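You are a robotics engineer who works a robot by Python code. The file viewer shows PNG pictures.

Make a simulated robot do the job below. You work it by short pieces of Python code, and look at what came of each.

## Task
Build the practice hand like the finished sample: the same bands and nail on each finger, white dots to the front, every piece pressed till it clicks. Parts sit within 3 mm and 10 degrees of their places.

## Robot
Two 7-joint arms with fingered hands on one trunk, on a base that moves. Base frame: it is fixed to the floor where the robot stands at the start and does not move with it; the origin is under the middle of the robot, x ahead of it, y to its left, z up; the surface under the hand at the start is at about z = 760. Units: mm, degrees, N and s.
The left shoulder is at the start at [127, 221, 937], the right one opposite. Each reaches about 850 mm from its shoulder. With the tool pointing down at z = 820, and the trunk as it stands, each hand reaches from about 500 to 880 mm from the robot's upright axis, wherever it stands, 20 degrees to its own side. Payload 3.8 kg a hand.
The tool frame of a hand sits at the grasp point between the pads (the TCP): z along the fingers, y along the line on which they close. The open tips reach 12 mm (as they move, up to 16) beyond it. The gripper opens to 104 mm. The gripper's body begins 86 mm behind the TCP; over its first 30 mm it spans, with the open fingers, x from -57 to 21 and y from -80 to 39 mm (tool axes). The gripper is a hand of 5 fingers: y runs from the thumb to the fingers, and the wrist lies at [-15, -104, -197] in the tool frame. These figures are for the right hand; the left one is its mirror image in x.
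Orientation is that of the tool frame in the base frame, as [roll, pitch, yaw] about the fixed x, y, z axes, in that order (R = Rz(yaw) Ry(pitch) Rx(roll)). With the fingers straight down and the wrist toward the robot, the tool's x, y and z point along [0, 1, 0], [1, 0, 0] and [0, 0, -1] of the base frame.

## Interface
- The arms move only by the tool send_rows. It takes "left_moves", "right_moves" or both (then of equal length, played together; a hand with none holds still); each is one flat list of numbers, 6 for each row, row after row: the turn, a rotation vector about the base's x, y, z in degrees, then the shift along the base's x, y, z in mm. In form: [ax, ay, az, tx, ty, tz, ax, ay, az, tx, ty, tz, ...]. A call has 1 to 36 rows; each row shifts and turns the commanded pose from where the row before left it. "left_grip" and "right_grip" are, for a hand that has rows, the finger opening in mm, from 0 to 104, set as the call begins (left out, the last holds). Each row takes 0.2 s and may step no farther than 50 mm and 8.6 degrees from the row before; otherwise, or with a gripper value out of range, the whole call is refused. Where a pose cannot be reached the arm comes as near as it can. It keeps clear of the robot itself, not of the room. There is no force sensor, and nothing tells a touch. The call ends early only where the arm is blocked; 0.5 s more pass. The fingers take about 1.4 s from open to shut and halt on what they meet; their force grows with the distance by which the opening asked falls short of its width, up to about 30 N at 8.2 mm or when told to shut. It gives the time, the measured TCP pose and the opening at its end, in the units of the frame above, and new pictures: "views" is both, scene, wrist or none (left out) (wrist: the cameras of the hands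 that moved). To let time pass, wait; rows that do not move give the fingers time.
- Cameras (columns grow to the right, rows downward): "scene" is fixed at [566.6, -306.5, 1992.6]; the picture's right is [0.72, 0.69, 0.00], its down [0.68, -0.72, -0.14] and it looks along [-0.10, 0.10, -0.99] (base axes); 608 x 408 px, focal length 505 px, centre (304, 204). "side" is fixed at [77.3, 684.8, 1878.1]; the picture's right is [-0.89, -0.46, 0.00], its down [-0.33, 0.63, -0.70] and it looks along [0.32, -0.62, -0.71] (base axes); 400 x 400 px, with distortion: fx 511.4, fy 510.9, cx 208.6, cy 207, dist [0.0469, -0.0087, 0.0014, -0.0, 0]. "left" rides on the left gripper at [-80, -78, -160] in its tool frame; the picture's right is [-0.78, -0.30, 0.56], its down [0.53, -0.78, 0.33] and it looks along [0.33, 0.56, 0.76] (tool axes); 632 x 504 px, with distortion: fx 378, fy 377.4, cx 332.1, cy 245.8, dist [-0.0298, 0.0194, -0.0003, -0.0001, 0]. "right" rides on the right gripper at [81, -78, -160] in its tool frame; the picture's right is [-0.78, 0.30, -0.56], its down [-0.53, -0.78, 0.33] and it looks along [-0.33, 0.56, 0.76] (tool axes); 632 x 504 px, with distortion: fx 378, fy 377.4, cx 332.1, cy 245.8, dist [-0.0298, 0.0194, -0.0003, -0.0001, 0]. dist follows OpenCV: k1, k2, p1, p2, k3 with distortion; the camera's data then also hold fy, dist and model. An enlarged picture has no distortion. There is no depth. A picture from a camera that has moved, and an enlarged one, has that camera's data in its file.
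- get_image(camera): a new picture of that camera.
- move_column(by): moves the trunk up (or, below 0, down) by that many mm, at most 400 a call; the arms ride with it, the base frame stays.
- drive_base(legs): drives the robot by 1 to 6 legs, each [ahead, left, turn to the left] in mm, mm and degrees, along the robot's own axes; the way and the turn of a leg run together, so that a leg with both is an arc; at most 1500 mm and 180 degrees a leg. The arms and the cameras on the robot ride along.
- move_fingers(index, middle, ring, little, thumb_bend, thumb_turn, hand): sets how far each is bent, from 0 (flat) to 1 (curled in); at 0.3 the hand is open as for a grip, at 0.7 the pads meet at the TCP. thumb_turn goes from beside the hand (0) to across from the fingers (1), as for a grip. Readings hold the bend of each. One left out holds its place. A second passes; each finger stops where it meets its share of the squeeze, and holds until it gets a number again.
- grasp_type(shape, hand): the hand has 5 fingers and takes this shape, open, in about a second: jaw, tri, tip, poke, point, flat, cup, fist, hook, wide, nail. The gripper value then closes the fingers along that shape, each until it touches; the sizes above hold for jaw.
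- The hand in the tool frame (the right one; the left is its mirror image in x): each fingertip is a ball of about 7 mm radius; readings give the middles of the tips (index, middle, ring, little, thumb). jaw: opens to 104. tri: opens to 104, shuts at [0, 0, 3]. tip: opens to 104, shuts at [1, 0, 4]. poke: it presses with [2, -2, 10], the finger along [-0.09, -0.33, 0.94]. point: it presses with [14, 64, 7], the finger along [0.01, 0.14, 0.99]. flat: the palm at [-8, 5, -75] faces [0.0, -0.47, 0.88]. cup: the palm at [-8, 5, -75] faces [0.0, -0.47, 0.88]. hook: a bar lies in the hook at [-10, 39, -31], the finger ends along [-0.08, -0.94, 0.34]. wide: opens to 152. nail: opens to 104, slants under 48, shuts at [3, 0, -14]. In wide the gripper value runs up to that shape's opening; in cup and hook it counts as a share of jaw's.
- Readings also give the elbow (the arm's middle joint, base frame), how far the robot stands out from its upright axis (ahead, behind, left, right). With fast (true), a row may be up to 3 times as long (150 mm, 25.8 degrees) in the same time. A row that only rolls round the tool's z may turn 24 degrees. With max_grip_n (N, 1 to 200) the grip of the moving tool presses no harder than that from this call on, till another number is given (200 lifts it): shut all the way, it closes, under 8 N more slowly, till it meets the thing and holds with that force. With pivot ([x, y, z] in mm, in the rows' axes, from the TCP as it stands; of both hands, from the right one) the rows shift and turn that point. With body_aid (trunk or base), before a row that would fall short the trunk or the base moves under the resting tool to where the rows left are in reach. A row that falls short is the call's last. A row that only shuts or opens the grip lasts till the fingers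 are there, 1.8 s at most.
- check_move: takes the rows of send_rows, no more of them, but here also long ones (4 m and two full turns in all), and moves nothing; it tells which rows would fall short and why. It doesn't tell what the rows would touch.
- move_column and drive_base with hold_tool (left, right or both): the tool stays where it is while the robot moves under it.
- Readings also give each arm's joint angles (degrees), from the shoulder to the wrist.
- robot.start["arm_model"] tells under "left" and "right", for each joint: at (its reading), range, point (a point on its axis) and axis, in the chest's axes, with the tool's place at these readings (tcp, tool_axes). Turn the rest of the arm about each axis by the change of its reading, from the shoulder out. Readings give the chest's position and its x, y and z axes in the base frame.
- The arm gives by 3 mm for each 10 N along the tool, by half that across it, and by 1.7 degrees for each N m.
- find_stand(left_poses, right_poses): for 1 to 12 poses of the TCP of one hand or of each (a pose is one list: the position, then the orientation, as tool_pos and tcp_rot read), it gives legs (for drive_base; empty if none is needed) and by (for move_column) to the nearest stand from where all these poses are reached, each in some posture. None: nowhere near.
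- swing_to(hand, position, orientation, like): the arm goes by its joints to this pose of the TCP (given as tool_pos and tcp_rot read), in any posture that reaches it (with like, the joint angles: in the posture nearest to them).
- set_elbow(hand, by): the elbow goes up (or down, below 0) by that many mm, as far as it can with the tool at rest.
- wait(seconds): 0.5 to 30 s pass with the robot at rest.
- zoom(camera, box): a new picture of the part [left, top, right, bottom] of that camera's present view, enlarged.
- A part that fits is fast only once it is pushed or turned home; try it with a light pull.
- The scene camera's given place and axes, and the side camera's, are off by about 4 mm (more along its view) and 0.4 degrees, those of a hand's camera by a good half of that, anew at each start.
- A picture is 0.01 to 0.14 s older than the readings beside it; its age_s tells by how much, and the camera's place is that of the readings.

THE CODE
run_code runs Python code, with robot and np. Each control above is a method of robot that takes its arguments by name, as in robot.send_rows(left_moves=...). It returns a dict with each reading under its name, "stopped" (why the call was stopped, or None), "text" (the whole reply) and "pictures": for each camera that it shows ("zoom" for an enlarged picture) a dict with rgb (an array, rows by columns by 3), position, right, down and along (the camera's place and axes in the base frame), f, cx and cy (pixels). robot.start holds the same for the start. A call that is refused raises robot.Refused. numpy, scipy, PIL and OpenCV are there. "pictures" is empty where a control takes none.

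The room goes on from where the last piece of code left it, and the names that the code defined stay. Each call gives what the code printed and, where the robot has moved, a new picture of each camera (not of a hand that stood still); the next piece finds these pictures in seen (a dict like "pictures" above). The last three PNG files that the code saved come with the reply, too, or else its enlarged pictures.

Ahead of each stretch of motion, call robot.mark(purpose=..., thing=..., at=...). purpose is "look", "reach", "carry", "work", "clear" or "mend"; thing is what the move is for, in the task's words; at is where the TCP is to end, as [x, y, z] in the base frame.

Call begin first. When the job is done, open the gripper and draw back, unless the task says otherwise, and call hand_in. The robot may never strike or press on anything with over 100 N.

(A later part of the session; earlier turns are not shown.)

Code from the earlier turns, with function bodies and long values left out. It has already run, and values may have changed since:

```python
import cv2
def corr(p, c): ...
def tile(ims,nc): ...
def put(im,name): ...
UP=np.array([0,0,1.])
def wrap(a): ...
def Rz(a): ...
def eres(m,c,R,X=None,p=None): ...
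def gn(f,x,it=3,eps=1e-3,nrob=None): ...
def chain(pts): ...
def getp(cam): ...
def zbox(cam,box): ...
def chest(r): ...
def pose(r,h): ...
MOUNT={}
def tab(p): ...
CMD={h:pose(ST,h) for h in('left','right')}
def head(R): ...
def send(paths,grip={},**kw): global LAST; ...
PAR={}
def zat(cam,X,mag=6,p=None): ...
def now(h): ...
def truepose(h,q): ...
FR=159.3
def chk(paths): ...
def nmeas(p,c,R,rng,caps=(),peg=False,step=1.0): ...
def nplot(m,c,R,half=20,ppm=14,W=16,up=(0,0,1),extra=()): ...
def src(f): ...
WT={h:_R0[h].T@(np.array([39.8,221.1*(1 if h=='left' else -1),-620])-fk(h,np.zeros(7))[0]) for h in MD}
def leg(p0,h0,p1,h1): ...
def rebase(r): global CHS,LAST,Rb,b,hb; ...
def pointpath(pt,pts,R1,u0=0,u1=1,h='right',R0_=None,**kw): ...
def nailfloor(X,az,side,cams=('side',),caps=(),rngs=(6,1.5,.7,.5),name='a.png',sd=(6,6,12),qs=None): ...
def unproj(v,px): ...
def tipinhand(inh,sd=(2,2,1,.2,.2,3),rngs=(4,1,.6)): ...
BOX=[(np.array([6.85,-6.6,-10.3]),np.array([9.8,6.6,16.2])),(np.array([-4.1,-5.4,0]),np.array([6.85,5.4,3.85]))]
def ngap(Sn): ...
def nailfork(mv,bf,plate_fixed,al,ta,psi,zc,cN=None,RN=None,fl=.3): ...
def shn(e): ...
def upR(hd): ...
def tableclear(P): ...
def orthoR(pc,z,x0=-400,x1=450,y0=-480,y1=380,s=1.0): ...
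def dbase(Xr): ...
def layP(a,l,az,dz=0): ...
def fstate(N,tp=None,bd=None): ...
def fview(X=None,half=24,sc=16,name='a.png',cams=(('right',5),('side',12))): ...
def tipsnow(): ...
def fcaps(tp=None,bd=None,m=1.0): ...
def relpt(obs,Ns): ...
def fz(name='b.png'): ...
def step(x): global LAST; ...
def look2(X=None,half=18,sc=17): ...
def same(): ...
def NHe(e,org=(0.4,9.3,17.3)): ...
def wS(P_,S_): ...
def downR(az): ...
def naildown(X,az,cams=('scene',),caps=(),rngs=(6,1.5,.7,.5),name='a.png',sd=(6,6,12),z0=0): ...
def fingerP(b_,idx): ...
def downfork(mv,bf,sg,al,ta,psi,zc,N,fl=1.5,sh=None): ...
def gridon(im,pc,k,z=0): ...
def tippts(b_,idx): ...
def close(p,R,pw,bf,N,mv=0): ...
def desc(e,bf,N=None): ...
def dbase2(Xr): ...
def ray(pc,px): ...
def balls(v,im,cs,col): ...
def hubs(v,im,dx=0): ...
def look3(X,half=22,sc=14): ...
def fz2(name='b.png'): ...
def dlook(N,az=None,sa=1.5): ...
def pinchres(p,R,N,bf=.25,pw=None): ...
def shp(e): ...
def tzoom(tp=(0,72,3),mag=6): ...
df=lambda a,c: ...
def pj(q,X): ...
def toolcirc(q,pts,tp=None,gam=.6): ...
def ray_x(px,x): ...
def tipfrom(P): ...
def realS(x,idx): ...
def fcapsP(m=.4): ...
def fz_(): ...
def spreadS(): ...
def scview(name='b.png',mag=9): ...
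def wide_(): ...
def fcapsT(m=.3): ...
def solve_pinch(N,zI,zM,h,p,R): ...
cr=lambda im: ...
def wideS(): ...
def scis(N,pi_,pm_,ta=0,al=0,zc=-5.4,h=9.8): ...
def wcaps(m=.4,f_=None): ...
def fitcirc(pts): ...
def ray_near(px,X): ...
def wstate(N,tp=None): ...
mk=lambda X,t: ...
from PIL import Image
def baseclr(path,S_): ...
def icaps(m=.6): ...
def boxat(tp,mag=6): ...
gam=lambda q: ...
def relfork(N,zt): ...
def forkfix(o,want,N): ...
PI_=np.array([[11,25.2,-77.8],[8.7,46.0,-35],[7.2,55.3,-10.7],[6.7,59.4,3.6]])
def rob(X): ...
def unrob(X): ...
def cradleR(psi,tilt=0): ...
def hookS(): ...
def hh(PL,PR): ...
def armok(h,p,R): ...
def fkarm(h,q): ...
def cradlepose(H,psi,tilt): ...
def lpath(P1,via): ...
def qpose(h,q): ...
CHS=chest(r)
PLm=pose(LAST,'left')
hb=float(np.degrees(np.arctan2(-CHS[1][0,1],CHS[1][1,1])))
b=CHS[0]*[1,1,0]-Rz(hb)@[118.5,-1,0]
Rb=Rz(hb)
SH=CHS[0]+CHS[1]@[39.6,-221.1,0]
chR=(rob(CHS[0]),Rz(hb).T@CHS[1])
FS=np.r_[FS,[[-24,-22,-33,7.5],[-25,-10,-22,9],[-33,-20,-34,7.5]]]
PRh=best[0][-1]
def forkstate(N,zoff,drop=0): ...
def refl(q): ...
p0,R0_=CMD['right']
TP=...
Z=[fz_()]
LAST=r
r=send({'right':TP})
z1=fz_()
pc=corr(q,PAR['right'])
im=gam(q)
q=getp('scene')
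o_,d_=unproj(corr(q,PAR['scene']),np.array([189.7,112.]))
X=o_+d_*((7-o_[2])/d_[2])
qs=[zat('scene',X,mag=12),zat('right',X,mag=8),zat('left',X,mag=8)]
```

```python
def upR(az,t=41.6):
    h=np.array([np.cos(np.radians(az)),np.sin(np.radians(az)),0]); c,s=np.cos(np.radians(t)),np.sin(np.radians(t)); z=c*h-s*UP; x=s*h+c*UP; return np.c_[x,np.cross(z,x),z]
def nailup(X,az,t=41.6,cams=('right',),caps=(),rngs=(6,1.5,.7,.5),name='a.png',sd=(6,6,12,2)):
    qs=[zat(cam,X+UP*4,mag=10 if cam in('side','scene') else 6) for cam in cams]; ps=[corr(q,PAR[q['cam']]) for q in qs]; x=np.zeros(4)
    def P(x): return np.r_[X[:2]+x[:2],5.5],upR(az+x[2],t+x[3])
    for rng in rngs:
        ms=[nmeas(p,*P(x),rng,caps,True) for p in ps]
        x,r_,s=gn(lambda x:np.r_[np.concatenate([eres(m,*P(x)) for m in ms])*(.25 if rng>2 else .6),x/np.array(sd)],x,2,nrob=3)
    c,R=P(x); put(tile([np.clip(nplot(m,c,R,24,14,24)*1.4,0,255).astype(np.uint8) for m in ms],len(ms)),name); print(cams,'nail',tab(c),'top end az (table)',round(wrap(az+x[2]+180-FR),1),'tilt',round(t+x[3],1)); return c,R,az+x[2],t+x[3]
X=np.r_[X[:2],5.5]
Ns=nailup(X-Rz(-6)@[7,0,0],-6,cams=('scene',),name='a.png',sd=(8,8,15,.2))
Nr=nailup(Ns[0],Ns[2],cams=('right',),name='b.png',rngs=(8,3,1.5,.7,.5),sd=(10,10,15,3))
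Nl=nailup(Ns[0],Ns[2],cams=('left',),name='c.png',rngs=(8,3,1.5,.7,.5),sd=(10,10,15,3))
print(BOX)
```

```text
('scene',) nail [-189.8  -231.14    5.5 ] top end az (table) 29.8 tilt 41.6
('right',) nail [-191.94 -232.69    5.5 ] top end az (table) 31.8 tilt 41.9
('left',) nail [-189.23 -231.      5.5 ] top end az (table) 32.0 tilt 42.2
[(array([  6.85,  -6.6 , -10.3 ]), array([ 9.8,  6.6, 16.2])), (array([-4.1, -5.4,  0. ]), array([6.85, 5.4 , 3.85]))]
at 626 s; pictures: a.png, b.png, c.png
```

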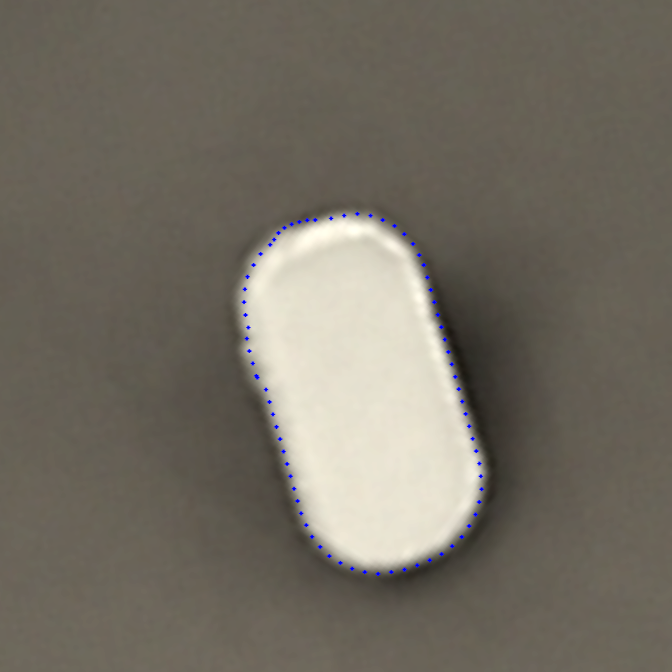

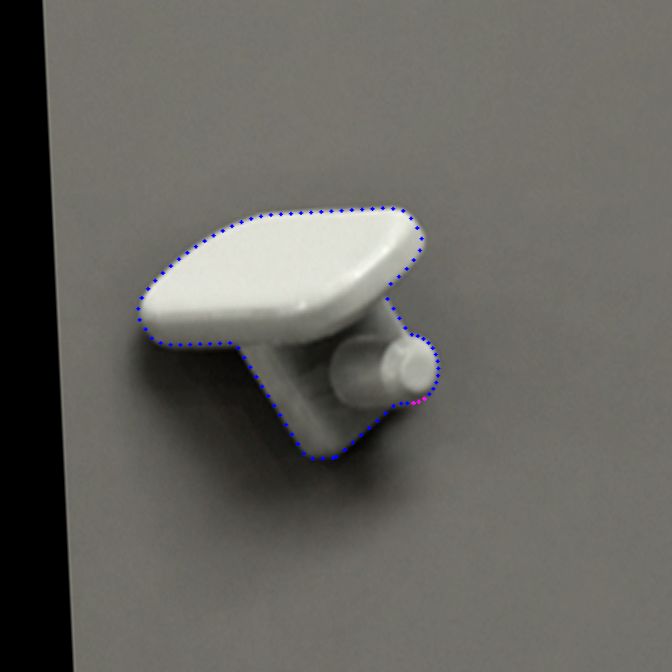

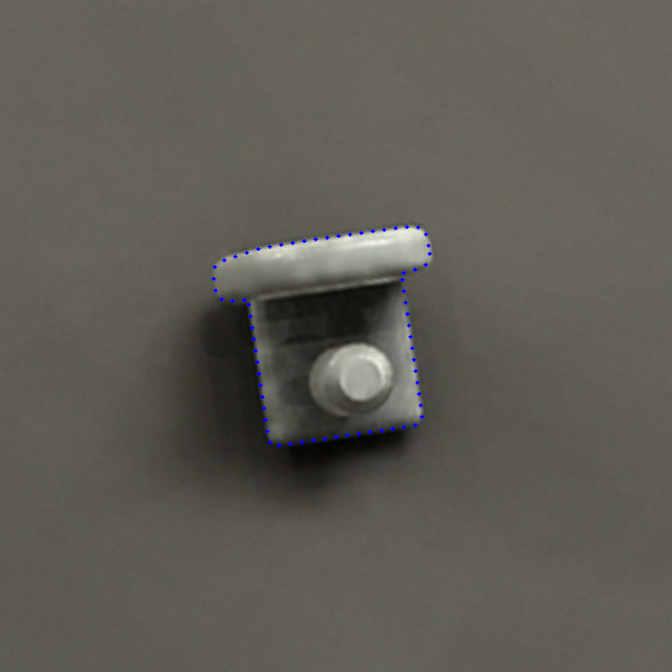

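```python
N=((Ns[0]+Nr[0]+Nl[0])/3,upR(Nr[2],42),Nr[2]); N28=N
PIJ=PI_.copy(); PI_=np.array([[11,25.2,-77.8],[13.2,53,-40],[13.9,60.8,-15.6],[14.1,63,.1]]); pI=PI_[3].copy()
def midS(x):
    P=fingerP(x,0).copy(); P[2:]+=[[0,.2,1.0],[0,-.2,1.0]]; return tipfrom(P)
def pin2(p,R,N):
    toN=lambda S,p:np.c_[(S[:,:3]@R.T+p-N[0])@N[1],S[:,3:]]; pw=N[1][:,1]
    Fx=tipfrom(PI_); g0=ngap(toN(Fx,p))[0]; pp=p.copy()
    for _ in range(6): gf=ngap(toN(Fx,pp)); pp=pp+pw*gf[0]
    for x in np.arange(.12,.3,.002):
        gm=ngap(toN(midS(x),pp))
        if gm[0]<0: break
    ln=gm[1]-gf[1]; ln/=np.linalg.norm(ln); low=lambda S:((S[:,:3]@R.T+pp)[:,2]-S[:,3]).min()
    return dict(g0=g0,p=pp,R=R,bc=x,cf=gf[1],cm=gm[1],kf=gf[3],km=gm[3],cone=(np.degrees(np.arccos(-gf[2]@ln)),np.degrees(np.arccos(gm[2]@ln))),hs=[(pp+R@Fx[17,:3])[2],(pp+R@midS(x)[17,:3])[2]],bi=toN(Fx,pp)[17,:3],bm=toN(midS(x),pp)[17,:3],low=(low(Fx),low(midS(x)),low(midS(x-.04))),nf=gf[2],nm=gm[2])
pM=midS(.22)[17,:3]; pm=(pI+pM)/2; print(pM,np.linalg.norm(pM-pI))
def upose(N,ta,al,u,fl=1.0,dy=0):
    p,R=scis(N,pI,pM,ta,al,0,10); R=Rz(dy)@R; h=N[1][:,2]*[1,1,0]; h/=np.linalg.norm(h); p=N[0]+h*u-R@pm
    p[2]+=fl-min(((S[:,:3]@R.T+p)[:,2]-S[:,3]).min() for S in(tipfrom(PI_),midS(.22),midS(.19)))
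    return pin2(p,R,N)
for ta in (-10,0,10):
  for al in (0,4,8):
    for u in (0,2.5):
        e=upose(N,ta,al,u); W=e['p']+e['R']@WT['right']
        print(ta,al,u,'head',round(head(e['R'])),'wrist',(tab(W)-tab(N[0]*[1,1,0])).round(),shp(e))
```

```text
[-11.    73.21   2.87] 27.238661852816346
-10 0 0 head 0 wrist [  1.  82. 263.] g0 0.2 bc 0.216 cf [ 6.8 -6.6 -4.8] cm [ 9.8  6.6 -3.2] parts 1.9/1.7 cone 10/9 h 12.7/12.3 balls [  5.3 -13.4  -4.8] [ 5.5 14.  -4.1]
-10 0 2.5 head 0 wrist [  3.  84. 263.] g0 0.0 bc 0.216 cf [ 7.  -6.6 -2.9] cm [ 9.8  6.6 -1.7] parts 2.0/1.8 cone 13/10 h 12.7/12.3 balls [  7.  -13.6  -2.9] [ 7.1 13.9 -2.3]
-10 4 0 head 3 wrist [ 11.  68. 268.] g0 -0.0 bc 0.216 cf [ 6.9 -6.6 -6. ] cm [ 9.8  6.6 -3.4] parts 2.0/1.7 cone 16/12 h 14.6/12.4 balls [  6.9 -13.6  -6. ] [ 5.4 13.8 -4.3]
-10 4 2.5 head 3 wrist [ 13.  69. 268.] g0 -0.0 bc 0.218 cf [ 8.6 -6.6 -4.1] cm [ 9.8  6.6 -2.2] parts 2.0/1.8 cone 10/9 h 14.6/12.6 balls [  8.6 -13.6  -4.1] [ 7.  13.7 -2.8]
-10 8 0 head 6 wrist [ 21.  53. 272.] g0 -0.1 bc 0.216 cf [ 8.4 -6.6 -7.1] cm [ 9.5  6.6 -3.7] parts 2.0/1.8 cone 15/15 h 16.5/12.4 balls [  8.4 -13.6  -7.1] [ 5.3 13.6 -4.4]
-10 8 2.5 head 6 wrist [ 23.  54. 272.] g0 -0.1 bc 0.216 cf [ 9.8 -6.6 -5.3] cm [ 9.   6.6 -2.2] parts 2.0/1.9 cone 13/13 h 16.5/12.4 balls [ 10.1 -13.6  -5.3] [ 7.  13.6 -2.6]
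0 0 0 head 5 wrist [-37.  59. 266.] g0 0.3 bc 0.216 cf [ 6.8 -6.6 -4.2] cm [ 9.8  6.6 -3.3] parts 1.9/1.6 cone 8/5 h 11.4/11.1 balls [  4.4 -13.3  -3.9] [ 4.6 14.2 -3.3]
0 0 2.5 head 5 wrist [-35.  60. 266.] g0 0.1 bc 0.216 cf [ 6.8 -6.6 -2.1] cm [ 9.8  6.6 -1.4] parts 2.0/1.8 cone 6/7 h 11.4/11.1 balls [  6.  -13.6  -2.1] [ 6.3 13.9 -1.4]
0 4 0 head 7 wrist [-27.  44. 271.] g0 0.1 bc 0.216 cf [ 6.8 -6.6 -5.2] cm [ 9.8  6.6 -3.4] parts 2.0/1.7 cone 9/14 h 13.3/11.2 balls [  5.8 -13.5  -5.2] [ 4.7 13.9 -3.3]
0 4 2.5 head 7 wrist [-25.  45. 271.] g0 -0.0 bc 0.216 cf [ 7.5 -6.6 -3.4] cm [ 9.8  6.6 -1.5] parts 2.0/1.8 cone 13/9 h 13.3/11.2 balls [  7.5 -13.6  -3.4] [ 6.3 13.8 -1.5]
0 8 0 head 10 wrist [-18.  29. 275.] g0 -0.1 bc 0.216 cf [ 7.3 -6.6 -6.5] cm [ 9.8  6.6 -3.4] parts 2.0/1.7 cone 17/16 h 15.3/11.2 balls [  7.3 -13.6  -6.5] [ 4.7 13.6 -3.4]
0 8 2.5 head 10 wrist [-16.  30. 275.] g0 -0.1 bc 0.216 cf [ 8.9 -6.6 -4.7] cm [ 9.5  6.6 -1.5] parts 2.0/1.8 cone 14/14 h 15.3/11.2 balls [  8.9 -13.6  -4.7] [ 6.3 13.6 -1.5]
10 0 0 head 7 wrist [-74.  36. 260.] g0 0.5 bc 0.218 cf [ 6.8 -6.6 -3.8] cm [ 9.8  6.6 -3.8] parts 1.8/1.6 cone 4/6 h 9.8/9.7 balls [  3.2 -13.1  -2.9] [ 3.4 14.2 -2.6]
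10 0 2.5 head 7 wrist [-72.  37. 260.] g0 0.2 bc 0.216 cf [ 6.8 -6.6 -1.3] cm [ 9.8  6.6 -1.3] parts 1.9/1.7 cone 3/8 h 9.8/9.7 balls [  4.9 -13.4  -1. ] [ 5.2 14.1 -0.4]
10 4 0 head 10 wrist [-65.  20. 265.] g0 0.2 bc 0.218 cf [ 6.8 -6.6 -4.9] cm [ 9.7  6.6 -3.6] parts 1.9/1.6 cone 9/14 h 11.7/9.8 balls [  4.5 -13.4  -4.3] [ 3.5 13.9 -2.5]
10 4 2.5 head 10 wrist [-63.  22. 265.] g0 0.0 bc 0.216 cf [ 6.8 -6.6 -2.4] cm [ 9.8  6.6 -1.3] parts 2.0/1.7 cone 9/8 h 11.7/9.7 balls [  6.2 -13.6  -2.4] [ 5.4 13.8 -0.4]
10 8 0 head 12 wrist [-56.   5. 269.] g0 -0.1 bc 0.216 cf [ 6.8 -6.6 -6. ] cm [ 9.8  6.6 -3.2] parts 1.9/1.6 cone 16/16 h 13.6/9.7 balls [  5.8 -13.6  -5.7] [ 3.8 13.6 -2.1]
10 8 2.5 head 12 wrist [-54.   6. 269.] g0 -0.1 bc 0.216 cf [ 7.5 -6.6 -3.8] cm [ 9.6  6.6 -1. ] parts 2.0/1.8 cone 15/15 h 13.6/9.7 balls [  7.5 -13.6  -3.8] [ 5.5 13.6 -0.2]
at 626 s; pictures: none, as the robot has not moved
```

```python
FS2=np.r_[np.array(chain([(11,25,-78,10),(13,53,-40,9.5),(14,61,-16,8.5),(14,63,0,7.2)])),FS[~((FS[:,0]>4)&(FS[:,0]<13)&(FS[:,1]>26)&(FS[:,3]<11))]]
SHr=rob(SH); elr=rob(LAST['left_elbow']); res=[]
for ta,al in ((10,2),(7,2),(10,4),(5,3)):
    e=upose(N,ta,al,1.8); W=e['p']+e['R']@WT['right']; S_=wS((e['p'],e['R']),FS2[::2])
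    for dh in (0,-10,10):
        h1=hb+dh
        for x in range(150,281,10):
            for y in range(-350,-239,10):
                b1=N[0]*[1,1,0]-Rz(h1)@[x,y,0]; D=np.linalg.norm(W-b1-Rz(h1)@SHr)
                if not 611<D<617: continue
                cl=dbase2(np.c_[(S_[:,:3]-b1)@Rz(h1),S_[:,3]]).min(); res.append((round(cl),ta,al,dh,x,y,round(D,1),round(np.linalg.norm(b1-b)),round(tab(b1+Rz(h1)@elr)[0])))
res.sort(key=lambda x:-(min(x[0],25)-.05*x[7]-.2*abs(x[3])))
for x in res[:14]: print(x)
```

```text
(14, 5, 3, 0, 180, -340, np.float64(616.8), 122, -636)
(19, 5, 3, -10, 180, -350, np.float64(616.4), 193, -703)
(12, 5, 3, 0, 190, -330, np.float64(616.7), 111, -622)
(17, 5, 3, -10, 190, -340, np.float64(616.2), 180, -690)
(13, 5, 3, 0, 160, -350, np.float64(616.1), 144, -656)
(10, 5, 3, 0, 200, -320, np.float64(617.0), 100, -608)
(15, 5, 3, -10, 200, -330, np.float64(616.4), 166, -676)
(10, 5, 3, 0, 170, -340, np.float64(615.5), 132, -642)
(13, 5, 3, -10, 210, -320, np.float64(616.9), 153, -663)
(9, 5, 3, 10, 160, -340, np.float64(616.4), 84, -579)
(9, 5, 3, 0, 150, -350, np.float64(615.2), 154, -661)
(13, 5, 3, -10, 170, -350, np.float64(615.1), 202, -707)
(6, 5, 3, 0, 180, -330, np.float64(615.3), 121, -628)
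(11, 10, 4, -10, 190, -350, np.float64(616.1), 184, -699)
at 626 s; pictures: none, as the robot has not moved
```

```python
res=[]
for ta,al in ((5,3),(0,0),(0,3),(0,6),(-5,3),(5,6)):
    e=upose(N,ta,al,1.5,fl=.2); W=e['p']+e['R']@WT['right']; S_=wS((e['p'],e['R']),FS2[::2]); print(ta,al,shp(e)); rr=[]
    for dh in (-10,0,10,20,30):
        h1=hb+dh
        for th in range(-110,-10,10):
            Dv=np.sqrt(616.5**2-(870.6-W[2])**2); sh=W*[1,1,0]-Rz(h1+th)@[Dv,0,0]; b1=sh-Rz(h1)@(SHr*[1,1,0])
            ae=tab(b1+Rz(h1)@elr)[0]
            if ae<-590: continue
            cl=dbase2(np.c_[(S_[:,:3]-b1)@Rz(h1),S_[:,3]]).min(); rr.append((round(cl),ta,al,dh,((N[0]-b1)@Rz(h1))[:2].round().tolist(),round(np.linalg.norm(b1-b)),round(ae),b1))
    rr.sort(key=lambda x:-(min(x[0],25)-.03*x[5]-.1*abs(x[3]))); res+=rr[:3]
    for x in rr[:3]: print('   ',x[:-1])
```

```text
5 3 g0 0.1 bc 0.216 cf [ 6.8 -6.6 -3. ] cm [ 9.8  6.6 -1.6] parts 1.9/1.7 cone 9/14 h 11.3/9.7 balls [  5.3 -13.5  -2.8] [ 4.6 13.9 -1.2]
    (9, 5, 3, 20, [115.0, -343.0], 81, -537)
    (9, 5, 3, 20, [93.0, -345.0], 97, -556)
    (7, 5, 3, 10, [156.0, -339.0], 88, -580)
0 0 g0 0.2 bc 0.216 cf [ 6.8 -6.6 -2.4] cm [ 9.8  6.6 -1.7] parts 1.9/1.7 cone 4/9 h 10.6/10.3 balls [  4.8 -13.4  -2.3] [ 5.  14.1 -1.7]
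    (-11, 0, 0, 10, [124.0, -312.0], 126, -584)
    (-12, 0, 0, 20, [109.0, -306.0], 113, -520)
    (-13, 0, 0, 10, [143.0, -304.0], 114, -565)
0 3 g0 0.1 bc 0.216 cf [ 6.8 -6.6 -3.3] cm [ 9.8  6.6 -1.7] parts 2.0/1.7 cone 8/11 h 12.1/10.4 balls [  5.9 -13.5  -3.3] [ 5.1 13.9 -1.7]
    (10, 0, 3, 10, [144.0, -334.0], 101, -585)
    (10, 0, 3, 20, [125.0, -331.0], 84, -521)
    (10, 0, 3, 20, [101.0, -333.0], 98, -542)
0 6 g0 -0.1 bc 0.216 cf [ 7.  -6.6 -4.2] cm [ 9.8  6.6 -1.7] parts 2.0/1.7 cone 16/13 h 13.5/10.4 balls [  7.  -13.6  -4.2] [ 5.1 13.7 -1.7]
    (24, 0, 6, 0, [224.0, -314.0], 76, -589)
    (26, 0, 6, 10, [162.0, -350.0], 79, -584)
    (26, 0, 6, 20, [140.0, -350.0], 59, -520)
-5 3 g0 0.0 bc 0.216 cf [ 6.8 -6.6 -3.7] cm [ 9.8  6.6 -1.7] parts 2.0/1.7 cone 12/10 h 12.7/11.0 balls [  6.4 -13.6  -3.7] [ 5.5 13.8 -2.2]
    (4, -5, 3, 10, [126.0, -317.0], 123, -586)
    (1, -5, 3, 10, [149.0, -311.0], 105, -566)
    (-1, -5, 3, 0, [200.0, -280.0], 106, -576)
5 6 g0 -0.0 bc 0.216 cf [ 6.8 -6.6 -3.8] cm [ 9.8  6.6 -1.6] parts 2.0/1.7 cone 12/15 h 12.7/9.7 balls [  6.3 -13.6  -3.8] [ 4.6 13.7 -1.1]
    (26, 5, 6, 20, [129.0, -364.0], 57, -537)
    (26, 5, 6, 20, [105.0, -366.0], 77, -558)
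    (23, 5, 6, 10, [177.0, -355.0], 64, -577)
at 626 s; pictures: none, as the robot has not moved
```

```python
E4=upose(N,3,6,1.2,fl=.2); print(shp(E4)); W=E4['p']+E4['R']@WT['right']
h1=hb+2; th=-55; Dv=np.sqrt(616**2-(870.6-W[2])**2); b1=W*[1,1,0]-Rz(h1+th)@[Dv,0,0]-Rz(h1)@(SHr*[1,1,0]); S_=wS((E4['p'],E4['R']),FS2)
print('clear',dbase2(np.c_[(S_[:,:3]-b1)@Rz(h1),S_[:,3]]).min(),(N[0]-b1)@Rz(h1),tab(b1+Rz(h1)@elr),leg(b,hb,b1,h1))
lg=leg(b,hb,b1,h1); robot.mark(purpose='mend',thing='white nail',at=[float(v) for v in E4['p']])
r=robot.drive_base(legs=[lg]); rebase(r)
def rebase2():
    global b,hb,Rb,SH,chR,CHS
    CHS=chest(LAST); hb=float(np.degrees(np.arctan2(-CHS[1][0,1],CHS[1][1,1]))); b=CHS[0]*[1,1,0]-Rz(hb)@[118.5,-1,0]; Rb=Rz(hb); SH=CHS[0]+CHS[1]@[39.6,-221.1,0]; SH[2]=870.6; chR=(rob(CHS[0]),Rz(hb).T@CHS[1])
rebase2(); PLm=pose(r,'left'); print('nail',rob(N[0]),'D',np.linalg.norm(W-SH),'clear',baseclr([(E4['p'],E4['R'])],FS2))
X0=CMD['right'][0]+CMD['right'][1]@pm; Xe=E4['p']+E4['R']@pm+UP*60; fw_=Rz(hb)@np.array([1,-.5,0])
path=pointpath(pm,[X0+UP*45+(Xe-X0)*[.1,.1,0],Xe+(X0-Xe)*[.2,.0,0]+fw_*40+UP*330,Xe+UP*80+fw_*20,Xe],E4['R'],u0=.15,u1=.85,vmax=44,wmax=6)
print(len(path),chk({'right':path}),baseclr(path,FS2),[round(hh(PLm,P_)[0]) for P_ in path])
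```

```text
g0 -0.0 bc 0.216 cf [ 6.8 -6.6 -4.2] cm [ 9.8  6.6 -1.9] parts 2.0/1.7 cone 13/15 h 13.1/10.0 balls [  6.4 -13.6  -4.2] [ 4.6 13.7 -1.6]
clear 24.99297824250671 [ 190.79 -347.64    5.5 ] [-622.1  -632.91  576.1 ] [97.42225584540573, 24.182164757508875, 2.0]
robot [-318.5 -620.5    0. ] rel heading 126.2 chest [-549.4, -354.6, 888.9] [-0.2314, 0.8263, -0.5135] [0.0, 457.0] stopped stopped in leg 1: the robot was blocked (the scanner: something stands in an arm's way); the commanded pose is now the measured one
left t 629.9 tab [-468.78 -205.9   308.4 ] head 66.3 err [0. 0. 0.] rot [0. 0. 0.] open 39.9 q [ 23.   8. -47.  67. 132. -15.  42.] chest z 888.9
right t 629.9 tab [-530.81 -246.86  341.7 ] head 12.4 err [0. 0. 0.] rot [0. 0. 0.] open 51.6 q [  45.   14.  -39.   83.   38. -107.  132.] chest z 888.9
nail [ 238.06 -335.1     5.5 ] D 621.6833983537996 clear [43]
13 True [166, 148, 126, 104, 98, 94, 88, 81, 72, 48, 39, 36, 33] [28, 36, 56, 79, 83, 90, 104, 123, 141, 161, 171, 170, 169]
at 630 s; pictures: scene, right, left, side
```

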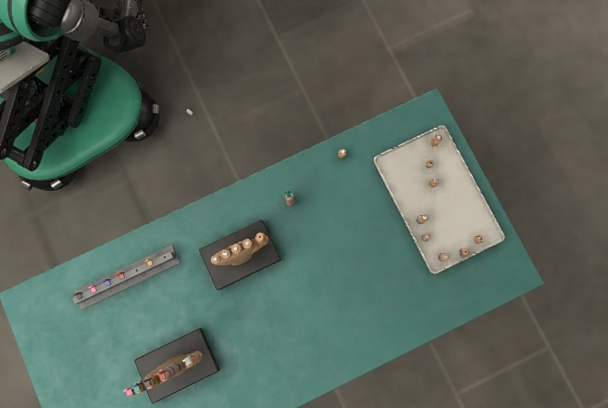

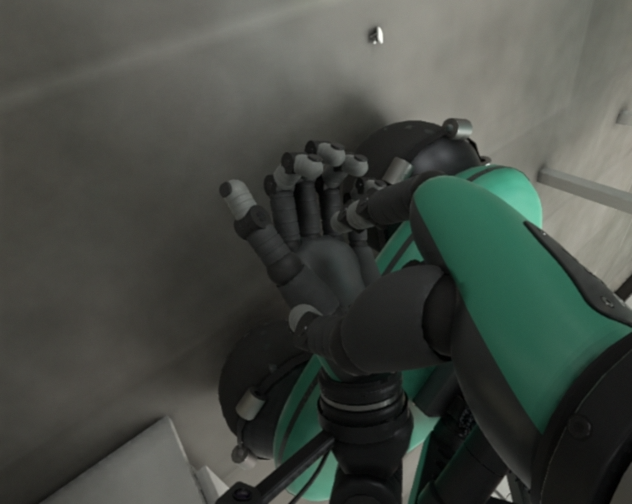

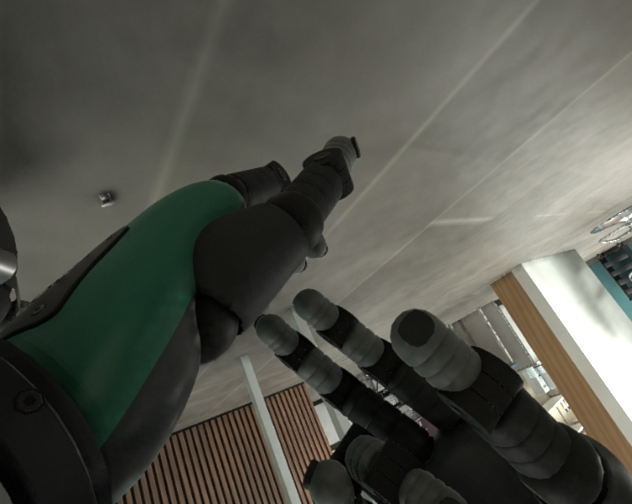

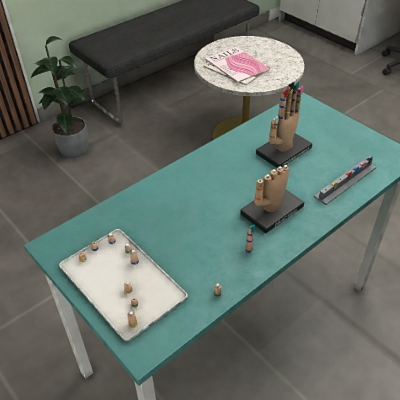

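```python
q=seen['right']
for px in ((170,418),(203,467),(50,500),(195,490)):
    o_,d_=unproj(q,np.array(px,float)); X=o_+d_*(-o_[2]/d_[2]); print(px,'floor point tab',tab(X).round())
for dy in (-18,-22,-26):
    b1=b+Rz(hb)@[0,dy,0]; print(dy,np.linalg.norm(W-b1-Rz(hb)@rob(SH)),dbase2(np.c_[(S_[:,:3]-b1)@Rz(hb),S_[:,3]]).min())
r=robot.drive_base(legs=[[0,-23,0]]); rebase(r); rebase2(); PLm=pose(r,'left'); print('nail',rob(N[0]),'D',np.linalg.norm(W-SH),'clear',baseclr([(E4['p'],E4['R'])],FS2))
```

```text
(170, 418) floor point tab [-702. -669.    0.]
(203, 467) floor point tab [-719. -852.    0.]
(50, 500) floor point tab [-887. -665.    0.]
(195, 490) floor point tab [-758. -901.    0.]
-18 618.9264976999888 30.917952670859865
-22 618.3833411520594 28.32343259921834
-26 617.8656032452319 25.728354358237688
robot [-298.6 -607.8    0. ] rel heading 126.2 chest [-527.2, -348.0, 888.9] [-0.2315, 0.8263, -0.5135] [0.0, 457.0] stopped None
left t 631.0 tab [-452.02 -192.83  309.2 ] head 66.6 err [0. 0. 0.] rot [0. 0. 0.] open 39.9 q [ 23.   8. -47.  67. 132. -15.  42.] chest z 888.9
right t 631.0 tab [-513.19 -233.79  342.  ] head 12.4 err [0. 0. 0.] rot [0. 0. 0.] open 51.6 q [  45.   14.  -39.   83.   38. -107.  132.] chest z 888.9
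nail [ 237.73 -311.93    5.5 ] D 618.1607255002937 clear [27]
at 631 s; pictures: scene, right, left, side
```

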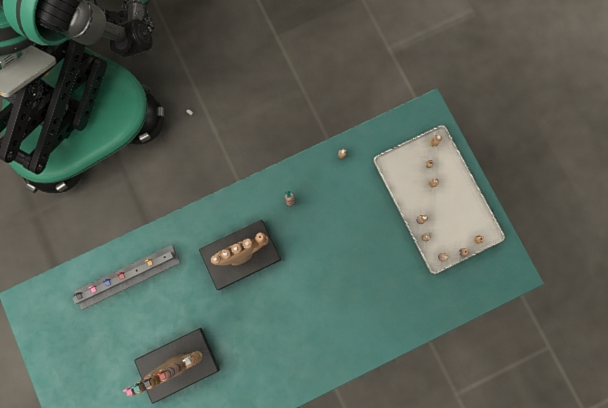

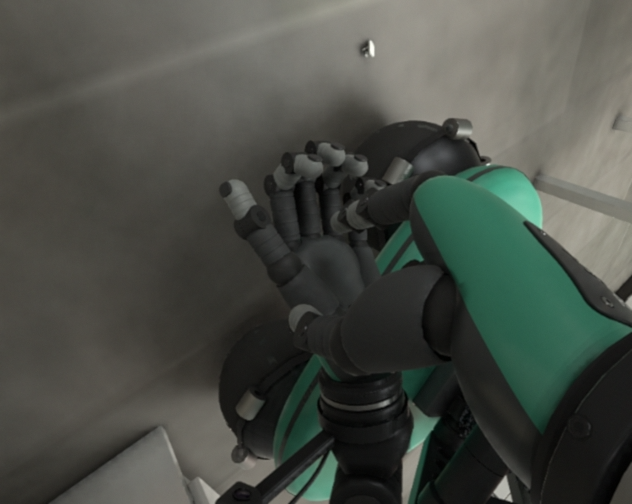

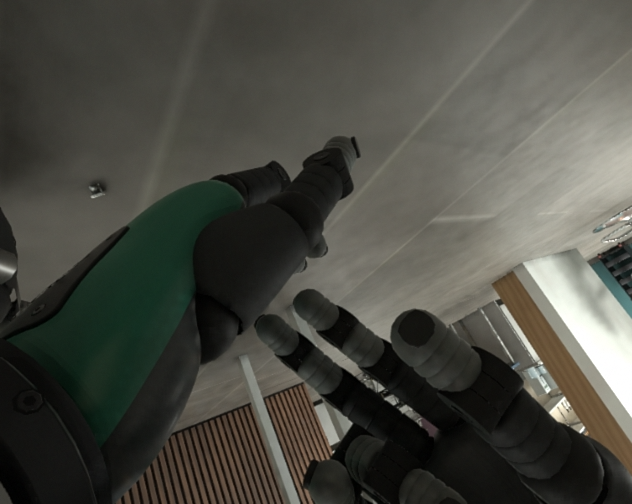

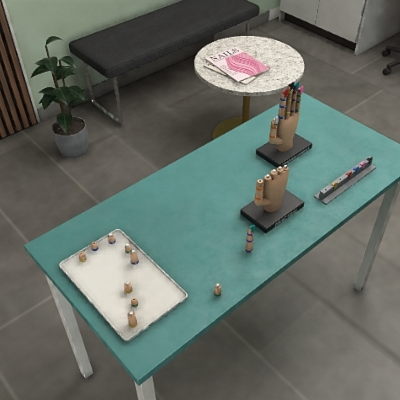

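```python
X0=CMD['right'][0]+CMD['right'][1]@pm; Xe=E4['p']+E4['R']@pm+UP*42; fw_=Rz(hb)@np.array([1,-.5,0])
path=pointpath(pm,[X0+UP*45+(Xe-X0)*[.1,.1,0],Xe+(X0-Xe)*[.2,.0,0]+fw_*40+UP*330,Xe+UP*80+fw_*25,Xe],E4['R'],u0=.15,u1=.85,vmax=44,wmax=6)
print(len(path),min(baseclr(path,FS2)),min(round(hh(PLm,P_)[0]) for P_ in path))
if chk({'right':path}):
    r=send({'right':path},max_grip_n=30)
    r=robot.grasp_type(shape='point',hand='right'); LAST=r; print(r['right_fingertips'])
    r=robot.wait(seconds=.6); LAST=r; print(r['right_fingertips'])
    r=robot.move_fingers(middle=.17,thumb_bend=.7,thumb_turn=1,hand='right'); LAST=r; print(r['right_fingertips'])
    r=robot.wait(seconds=2.5); LAST=r; print(r['right_fingertips'],r['right_bend'])
    Nr=nailup(N[0],N[2],42,cams=('right',),caps=icaps(),name='b.png',rngs=(5,1.5,.7,.5),sd=(10,10,5,.5))
```

```text
13 27 28
right t 634.7 tab [-241.26 -243.07   94.2 ] head 9.3 err [ 1.92 -2.09  0.03] rot [-0.39 -0.19  0.21] open 51.6 q [ 20.  26. -34.  56.  36. -45. 118.] chest z 888.6
[[12.4, 61.5, 1.7], [-10.0, -8.1, -51.1], [-26.4, -9.7, -57.0], [-37.4, -10.9, -61.1], [17.3, 36.7, -23.0]]
[[12.6, 59.8, 3.4], [-10.0, -6.7, -57.3], [-25.0, -9.3, -62.2], [-36.9, -11.0, -64.8], [16.6, 30.7, -27.3]]
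[[12.6, 59.8, 3.4], [-10.1, 7.5, -22.1], [-25.0, -9.3, -62.2], [-37.3, -10.0, -65.7], [-0.3, -5.9, 2.1]]
[[12.6, 59.8, 3.4], [-10.9, 76.9, -0.3], [-25.0, -9.3, -62.2], [-37.3, -10.0, -65.7], [0.5, -7.2, 3.0]] [0.29, 0.2, 1.0, 1.0, 0.74, 1.0]
('right',) nail [-190.91 -230.92    5.5 ] top end az (table) 31.5 tilt 42.1
at 641 s; pictures: scene, right, side, b.png
```

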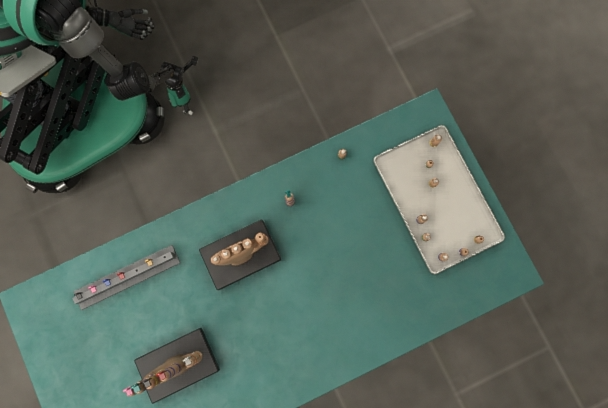

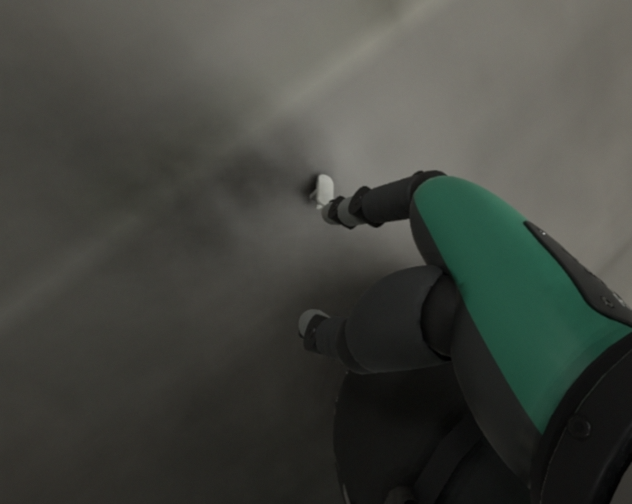

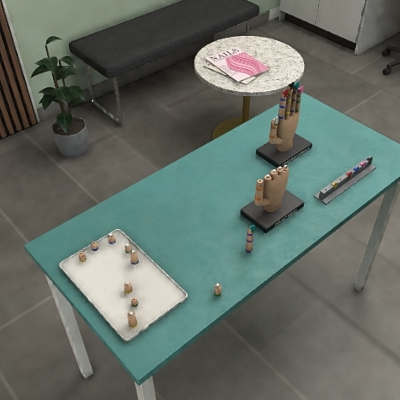

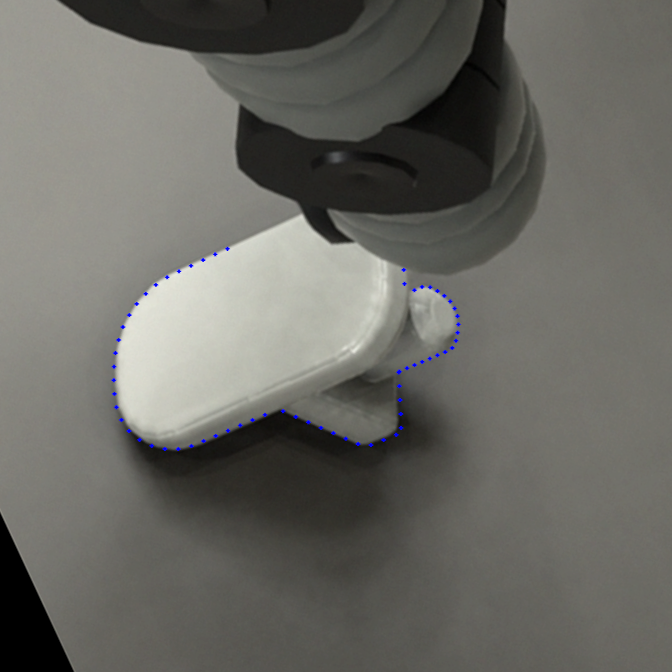

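```python
q=tzoom((8,58,-8),mag=5); ft=np.array(LAST['right_fingertips'])
im=toolcirc(q,[(pI,7,'red'),(ft[0],7,'yellow'),(ft[1],7,'cyan')])
Image.fromarray(im).save('a.png'); pc=corr(q,PAR['right']); pt,Rt=truepose('right',q)
```

```text
at 641 s; pictures: a.png
```

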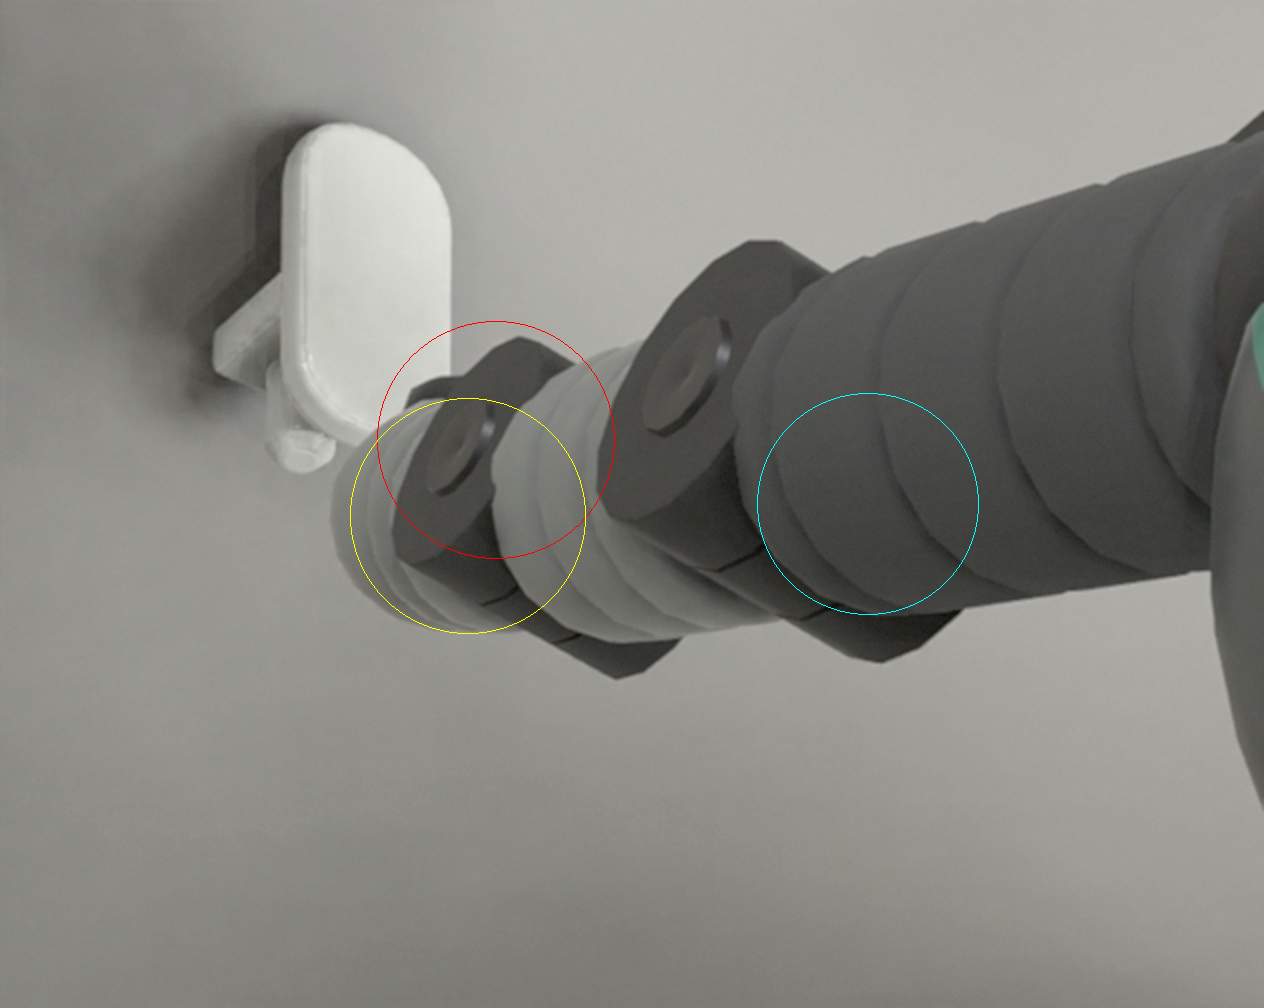

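```python
for x in (12.6,13.3,14): print(x,ray_x((448,514),x).round(1),ray_x((460,447),x+6.9).round(1),ray_x((687,376),x+7.6).round(1))
ball=ray_x((448,514),13.5); dip=ray_x((460,447),13.3+6.9); pip=ray_x((687,376),12.7+7.8)
PI_=np.array([[11,25.2,-77.8],[12.7,*pip[1:]],[13.3,*dip[1:]],ball]); pI=PI_[3].copy(); print(PI_.round(1))
for bb in np.arange(.2,.27,.01): print(round(bb,2),np.linalg.norm(midS(bb)[17,:3]-pI).round(1),end='; ')
pM=midS(.23)[17,:3]; pm=(pI+pM)/2; N=Nr[:3]; print()
for ta,al,u in ((3,6,1.2),(3,3,1.5),(0,3,1.5),(3,0,2),(0,6,1)):
    e=upose(N,ta,al,u,fl=.2); print(ta,al,u,round(head(e['R'])),'D',np.linalg.norm(e['p']+e['R']@WT['right']-SH).round(1),baseclr([(e['p'],e['R'])],FS2),shp(e),np.round(e['low'],1))
```

```text
12.6 [12.6 61.6  6.5] [19.5 53.1 -8.8] [ 20.2  42.5 -35.1]
13.3 [13.3 60.1  4.7] [ 20.2  51.6 -10.6] [ 20.9  41.1 -36.6]
14 [14.  58.6  3. ] [ 20.9  50.  -12.4] [ 21.6  39.6 -38.1]
[[ 11.   25.2 -77.8]
 [ 12.7  41.9 -35.7]
 [ 13.3  51.6 -10.6]
 [ 13.5  59.7   4.2]]
0.2 29.8; 0.21 28.9; 0.22 28.0; 0.23 27.2; 0.24 26.5; 0.25 25.9; 0.26 25.4; 0.27 25.0; 
3 6 1.2 4 D 612.1 [19] g0 -0.1 bc 0.232 cf [ 6.8 -6.6 -4.5] cm [ 6.8  6.6 -2.8] parts 2.0/1.9 cone 8/13 h 13.4/10.7 balls [  6.6 -13.6  -4.5] [ 4.5 13.3 -2.8] [6.4 1.8 0.3]
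3 3 1.5 3 D 617.4 [25] g0 0.1 bc 0.234 cf [ 7.3 -6.6  1.4] cm [ 6.8  6.6 -2.8] parts 20.0/1.9 cone 18/18 h 11.9/10.7 balls [  5.7 -13.5  -3.2] [ 4.5 13.4 -2.8] [4.9 1.7 0.3]
0 3 1.5 1 D 618.2 [29] g0 -0.0 bc 0.232 cf [ 6.8 -6.6  1.7] cm [ 6.8  6.6 -2.9] parts 20.0/1.9 cone 27/20 h 12.4/11.1 balls [  6.1 -13.6  -3.5] [ 5.  13.4 -2.9] [5.4 2.  0.3]
3 0 2 1 D 623.6 [31] g0 -0.0 bc 0.232 cf [ 6.8 -6.6  2.6] cm [ 6.9  6.6 -2.1] parts 20.0/1.9 cone 22/20 h 10.3/10.4 balls [  4.9 -13.6  -1.8] [ 4.8 13.4 -2.1] [3.3 1.4 0.2]
0 6 1 3 D 612.9 [23] g0 -0.1 bc 0.232 cf [ 6.9 -6.6 -4.9] cm [ 6.8  6.6 -3.3] parts 2.0/1.9 cone 7/11 h 13.9/11.2 balls [  6.9 -13.6  -4.9] [ 4.7 13.3 -3.3] [6.9 2.2 0.3]
at 641 s; pictures: none, as the robot has not moved
```

```python
E4=upose(N,3,5,1.5,fl=.7); print(shp(E4),np.round(E4['low'],1)); py=N[1][:,1]; hz=N[1][:,2]*[1,1,0]/np.linalg.norm(N[1][:2,2])
pn,Rn=now('right'); offc=(pn-CMD['right'][0])*[1,1,0]
tgt=E4['p']-py*1.5+UP*15-offc; path=pointpath(pm,[tgt+E4['R']@pm],E4['R'],vmax=10,wmax=2.5)
robot.mark(purpose='mend',thing='white nail',at=[float(v) for v in E4['p']])
r=send({'right':path},max_grip_n=4); print(r['right_fingertips'][:2],r['right_bend'])
def ustate(N,zoff,E):
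    pn,Rn=now('right'); zt=CMD['right'][0][2]+zoff; cam=pn+Rn@MOUNT['right'][0]; X=N[0]+(cam-N[0])*((pn[2]-zt)/(cam[2]-N[0][2])); Nc=(X,N[1],N[2]); drop=zt-E['p'][2]
    e=pin2(pn-UP*drop,Rn,Nc); du=((pn+Rn@pm-X)-(E['p']+E['R']@pm-N0u))@hz
    print('now-cmd z',round(pn[2]-CMD['right'][0][2],1),'read-cmd z',round(LAST['right_tool_pos'][2]-CMD['right'][0][2],1),'above',round(drop,1),'du',round(du,1),shp(e)); e['du']=du; e['drop']=drop; return e
N0u=N[0].copy()
Nr=nailup(N[0],N[2],42,cams=('right',),caps=icaps(),name='b.png',rngs=(3,1.5,.7,.5),sd=(10,10,1,.2)); e=ustate(Nr,0,E4)
ql=zat('left',N[0]+UP*12,mag=6); Image.fromarray(gam(ql)[::-1,::-1]).resize((1264,1008),Image.BICUBIC).save('a.png')
```

```text
g0 -0.0 bc 0.232 cf [ 6.8 -6.6 -4.2] cm [ 6.8  6.6 -2.9] parts 2.0/1.9 cone 6/9 h 13.4/11.2 balls [  6.8 -13.6  -4.2] [ 5.  13.4 -2.9] [6.4 2.2 0.7]
right t 642.1 tab [-241.91 -233.7    66.8 ] head 3.5 err [ 1.57 -1.57 -0.95] rot [-0.19 -0.08 -0.23] open 54.8 q [ 23.  21. -32.  43.  34. -37. 121.] chest z 888.6
[[13.2, 58.5, 2.0], [-11.1, 82.4, -1.4]] [0.28, 0.17, 1.0, 1.0, 0.71, 1.0]
('right',) nail [-191.4  -231.73    5.5 ] top end az (table) 32.3 tilt 42.0
now-cmd z 0.2 read-cmd z -0.9 above 15.0 du 0.2 g0 1.8 bc 0.230 cf [ 6.9 -6.6  1.8] cm [ 6.8  6.6 -2.7] parts 20.0/1.9 cone 19/19 h 13.7/11.4 balls [  7.2 -13.7  -4. ] [ 5.3 13.4 -2.7]
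at 642 s; pictures: scene, right, side, b.png, a.png
```

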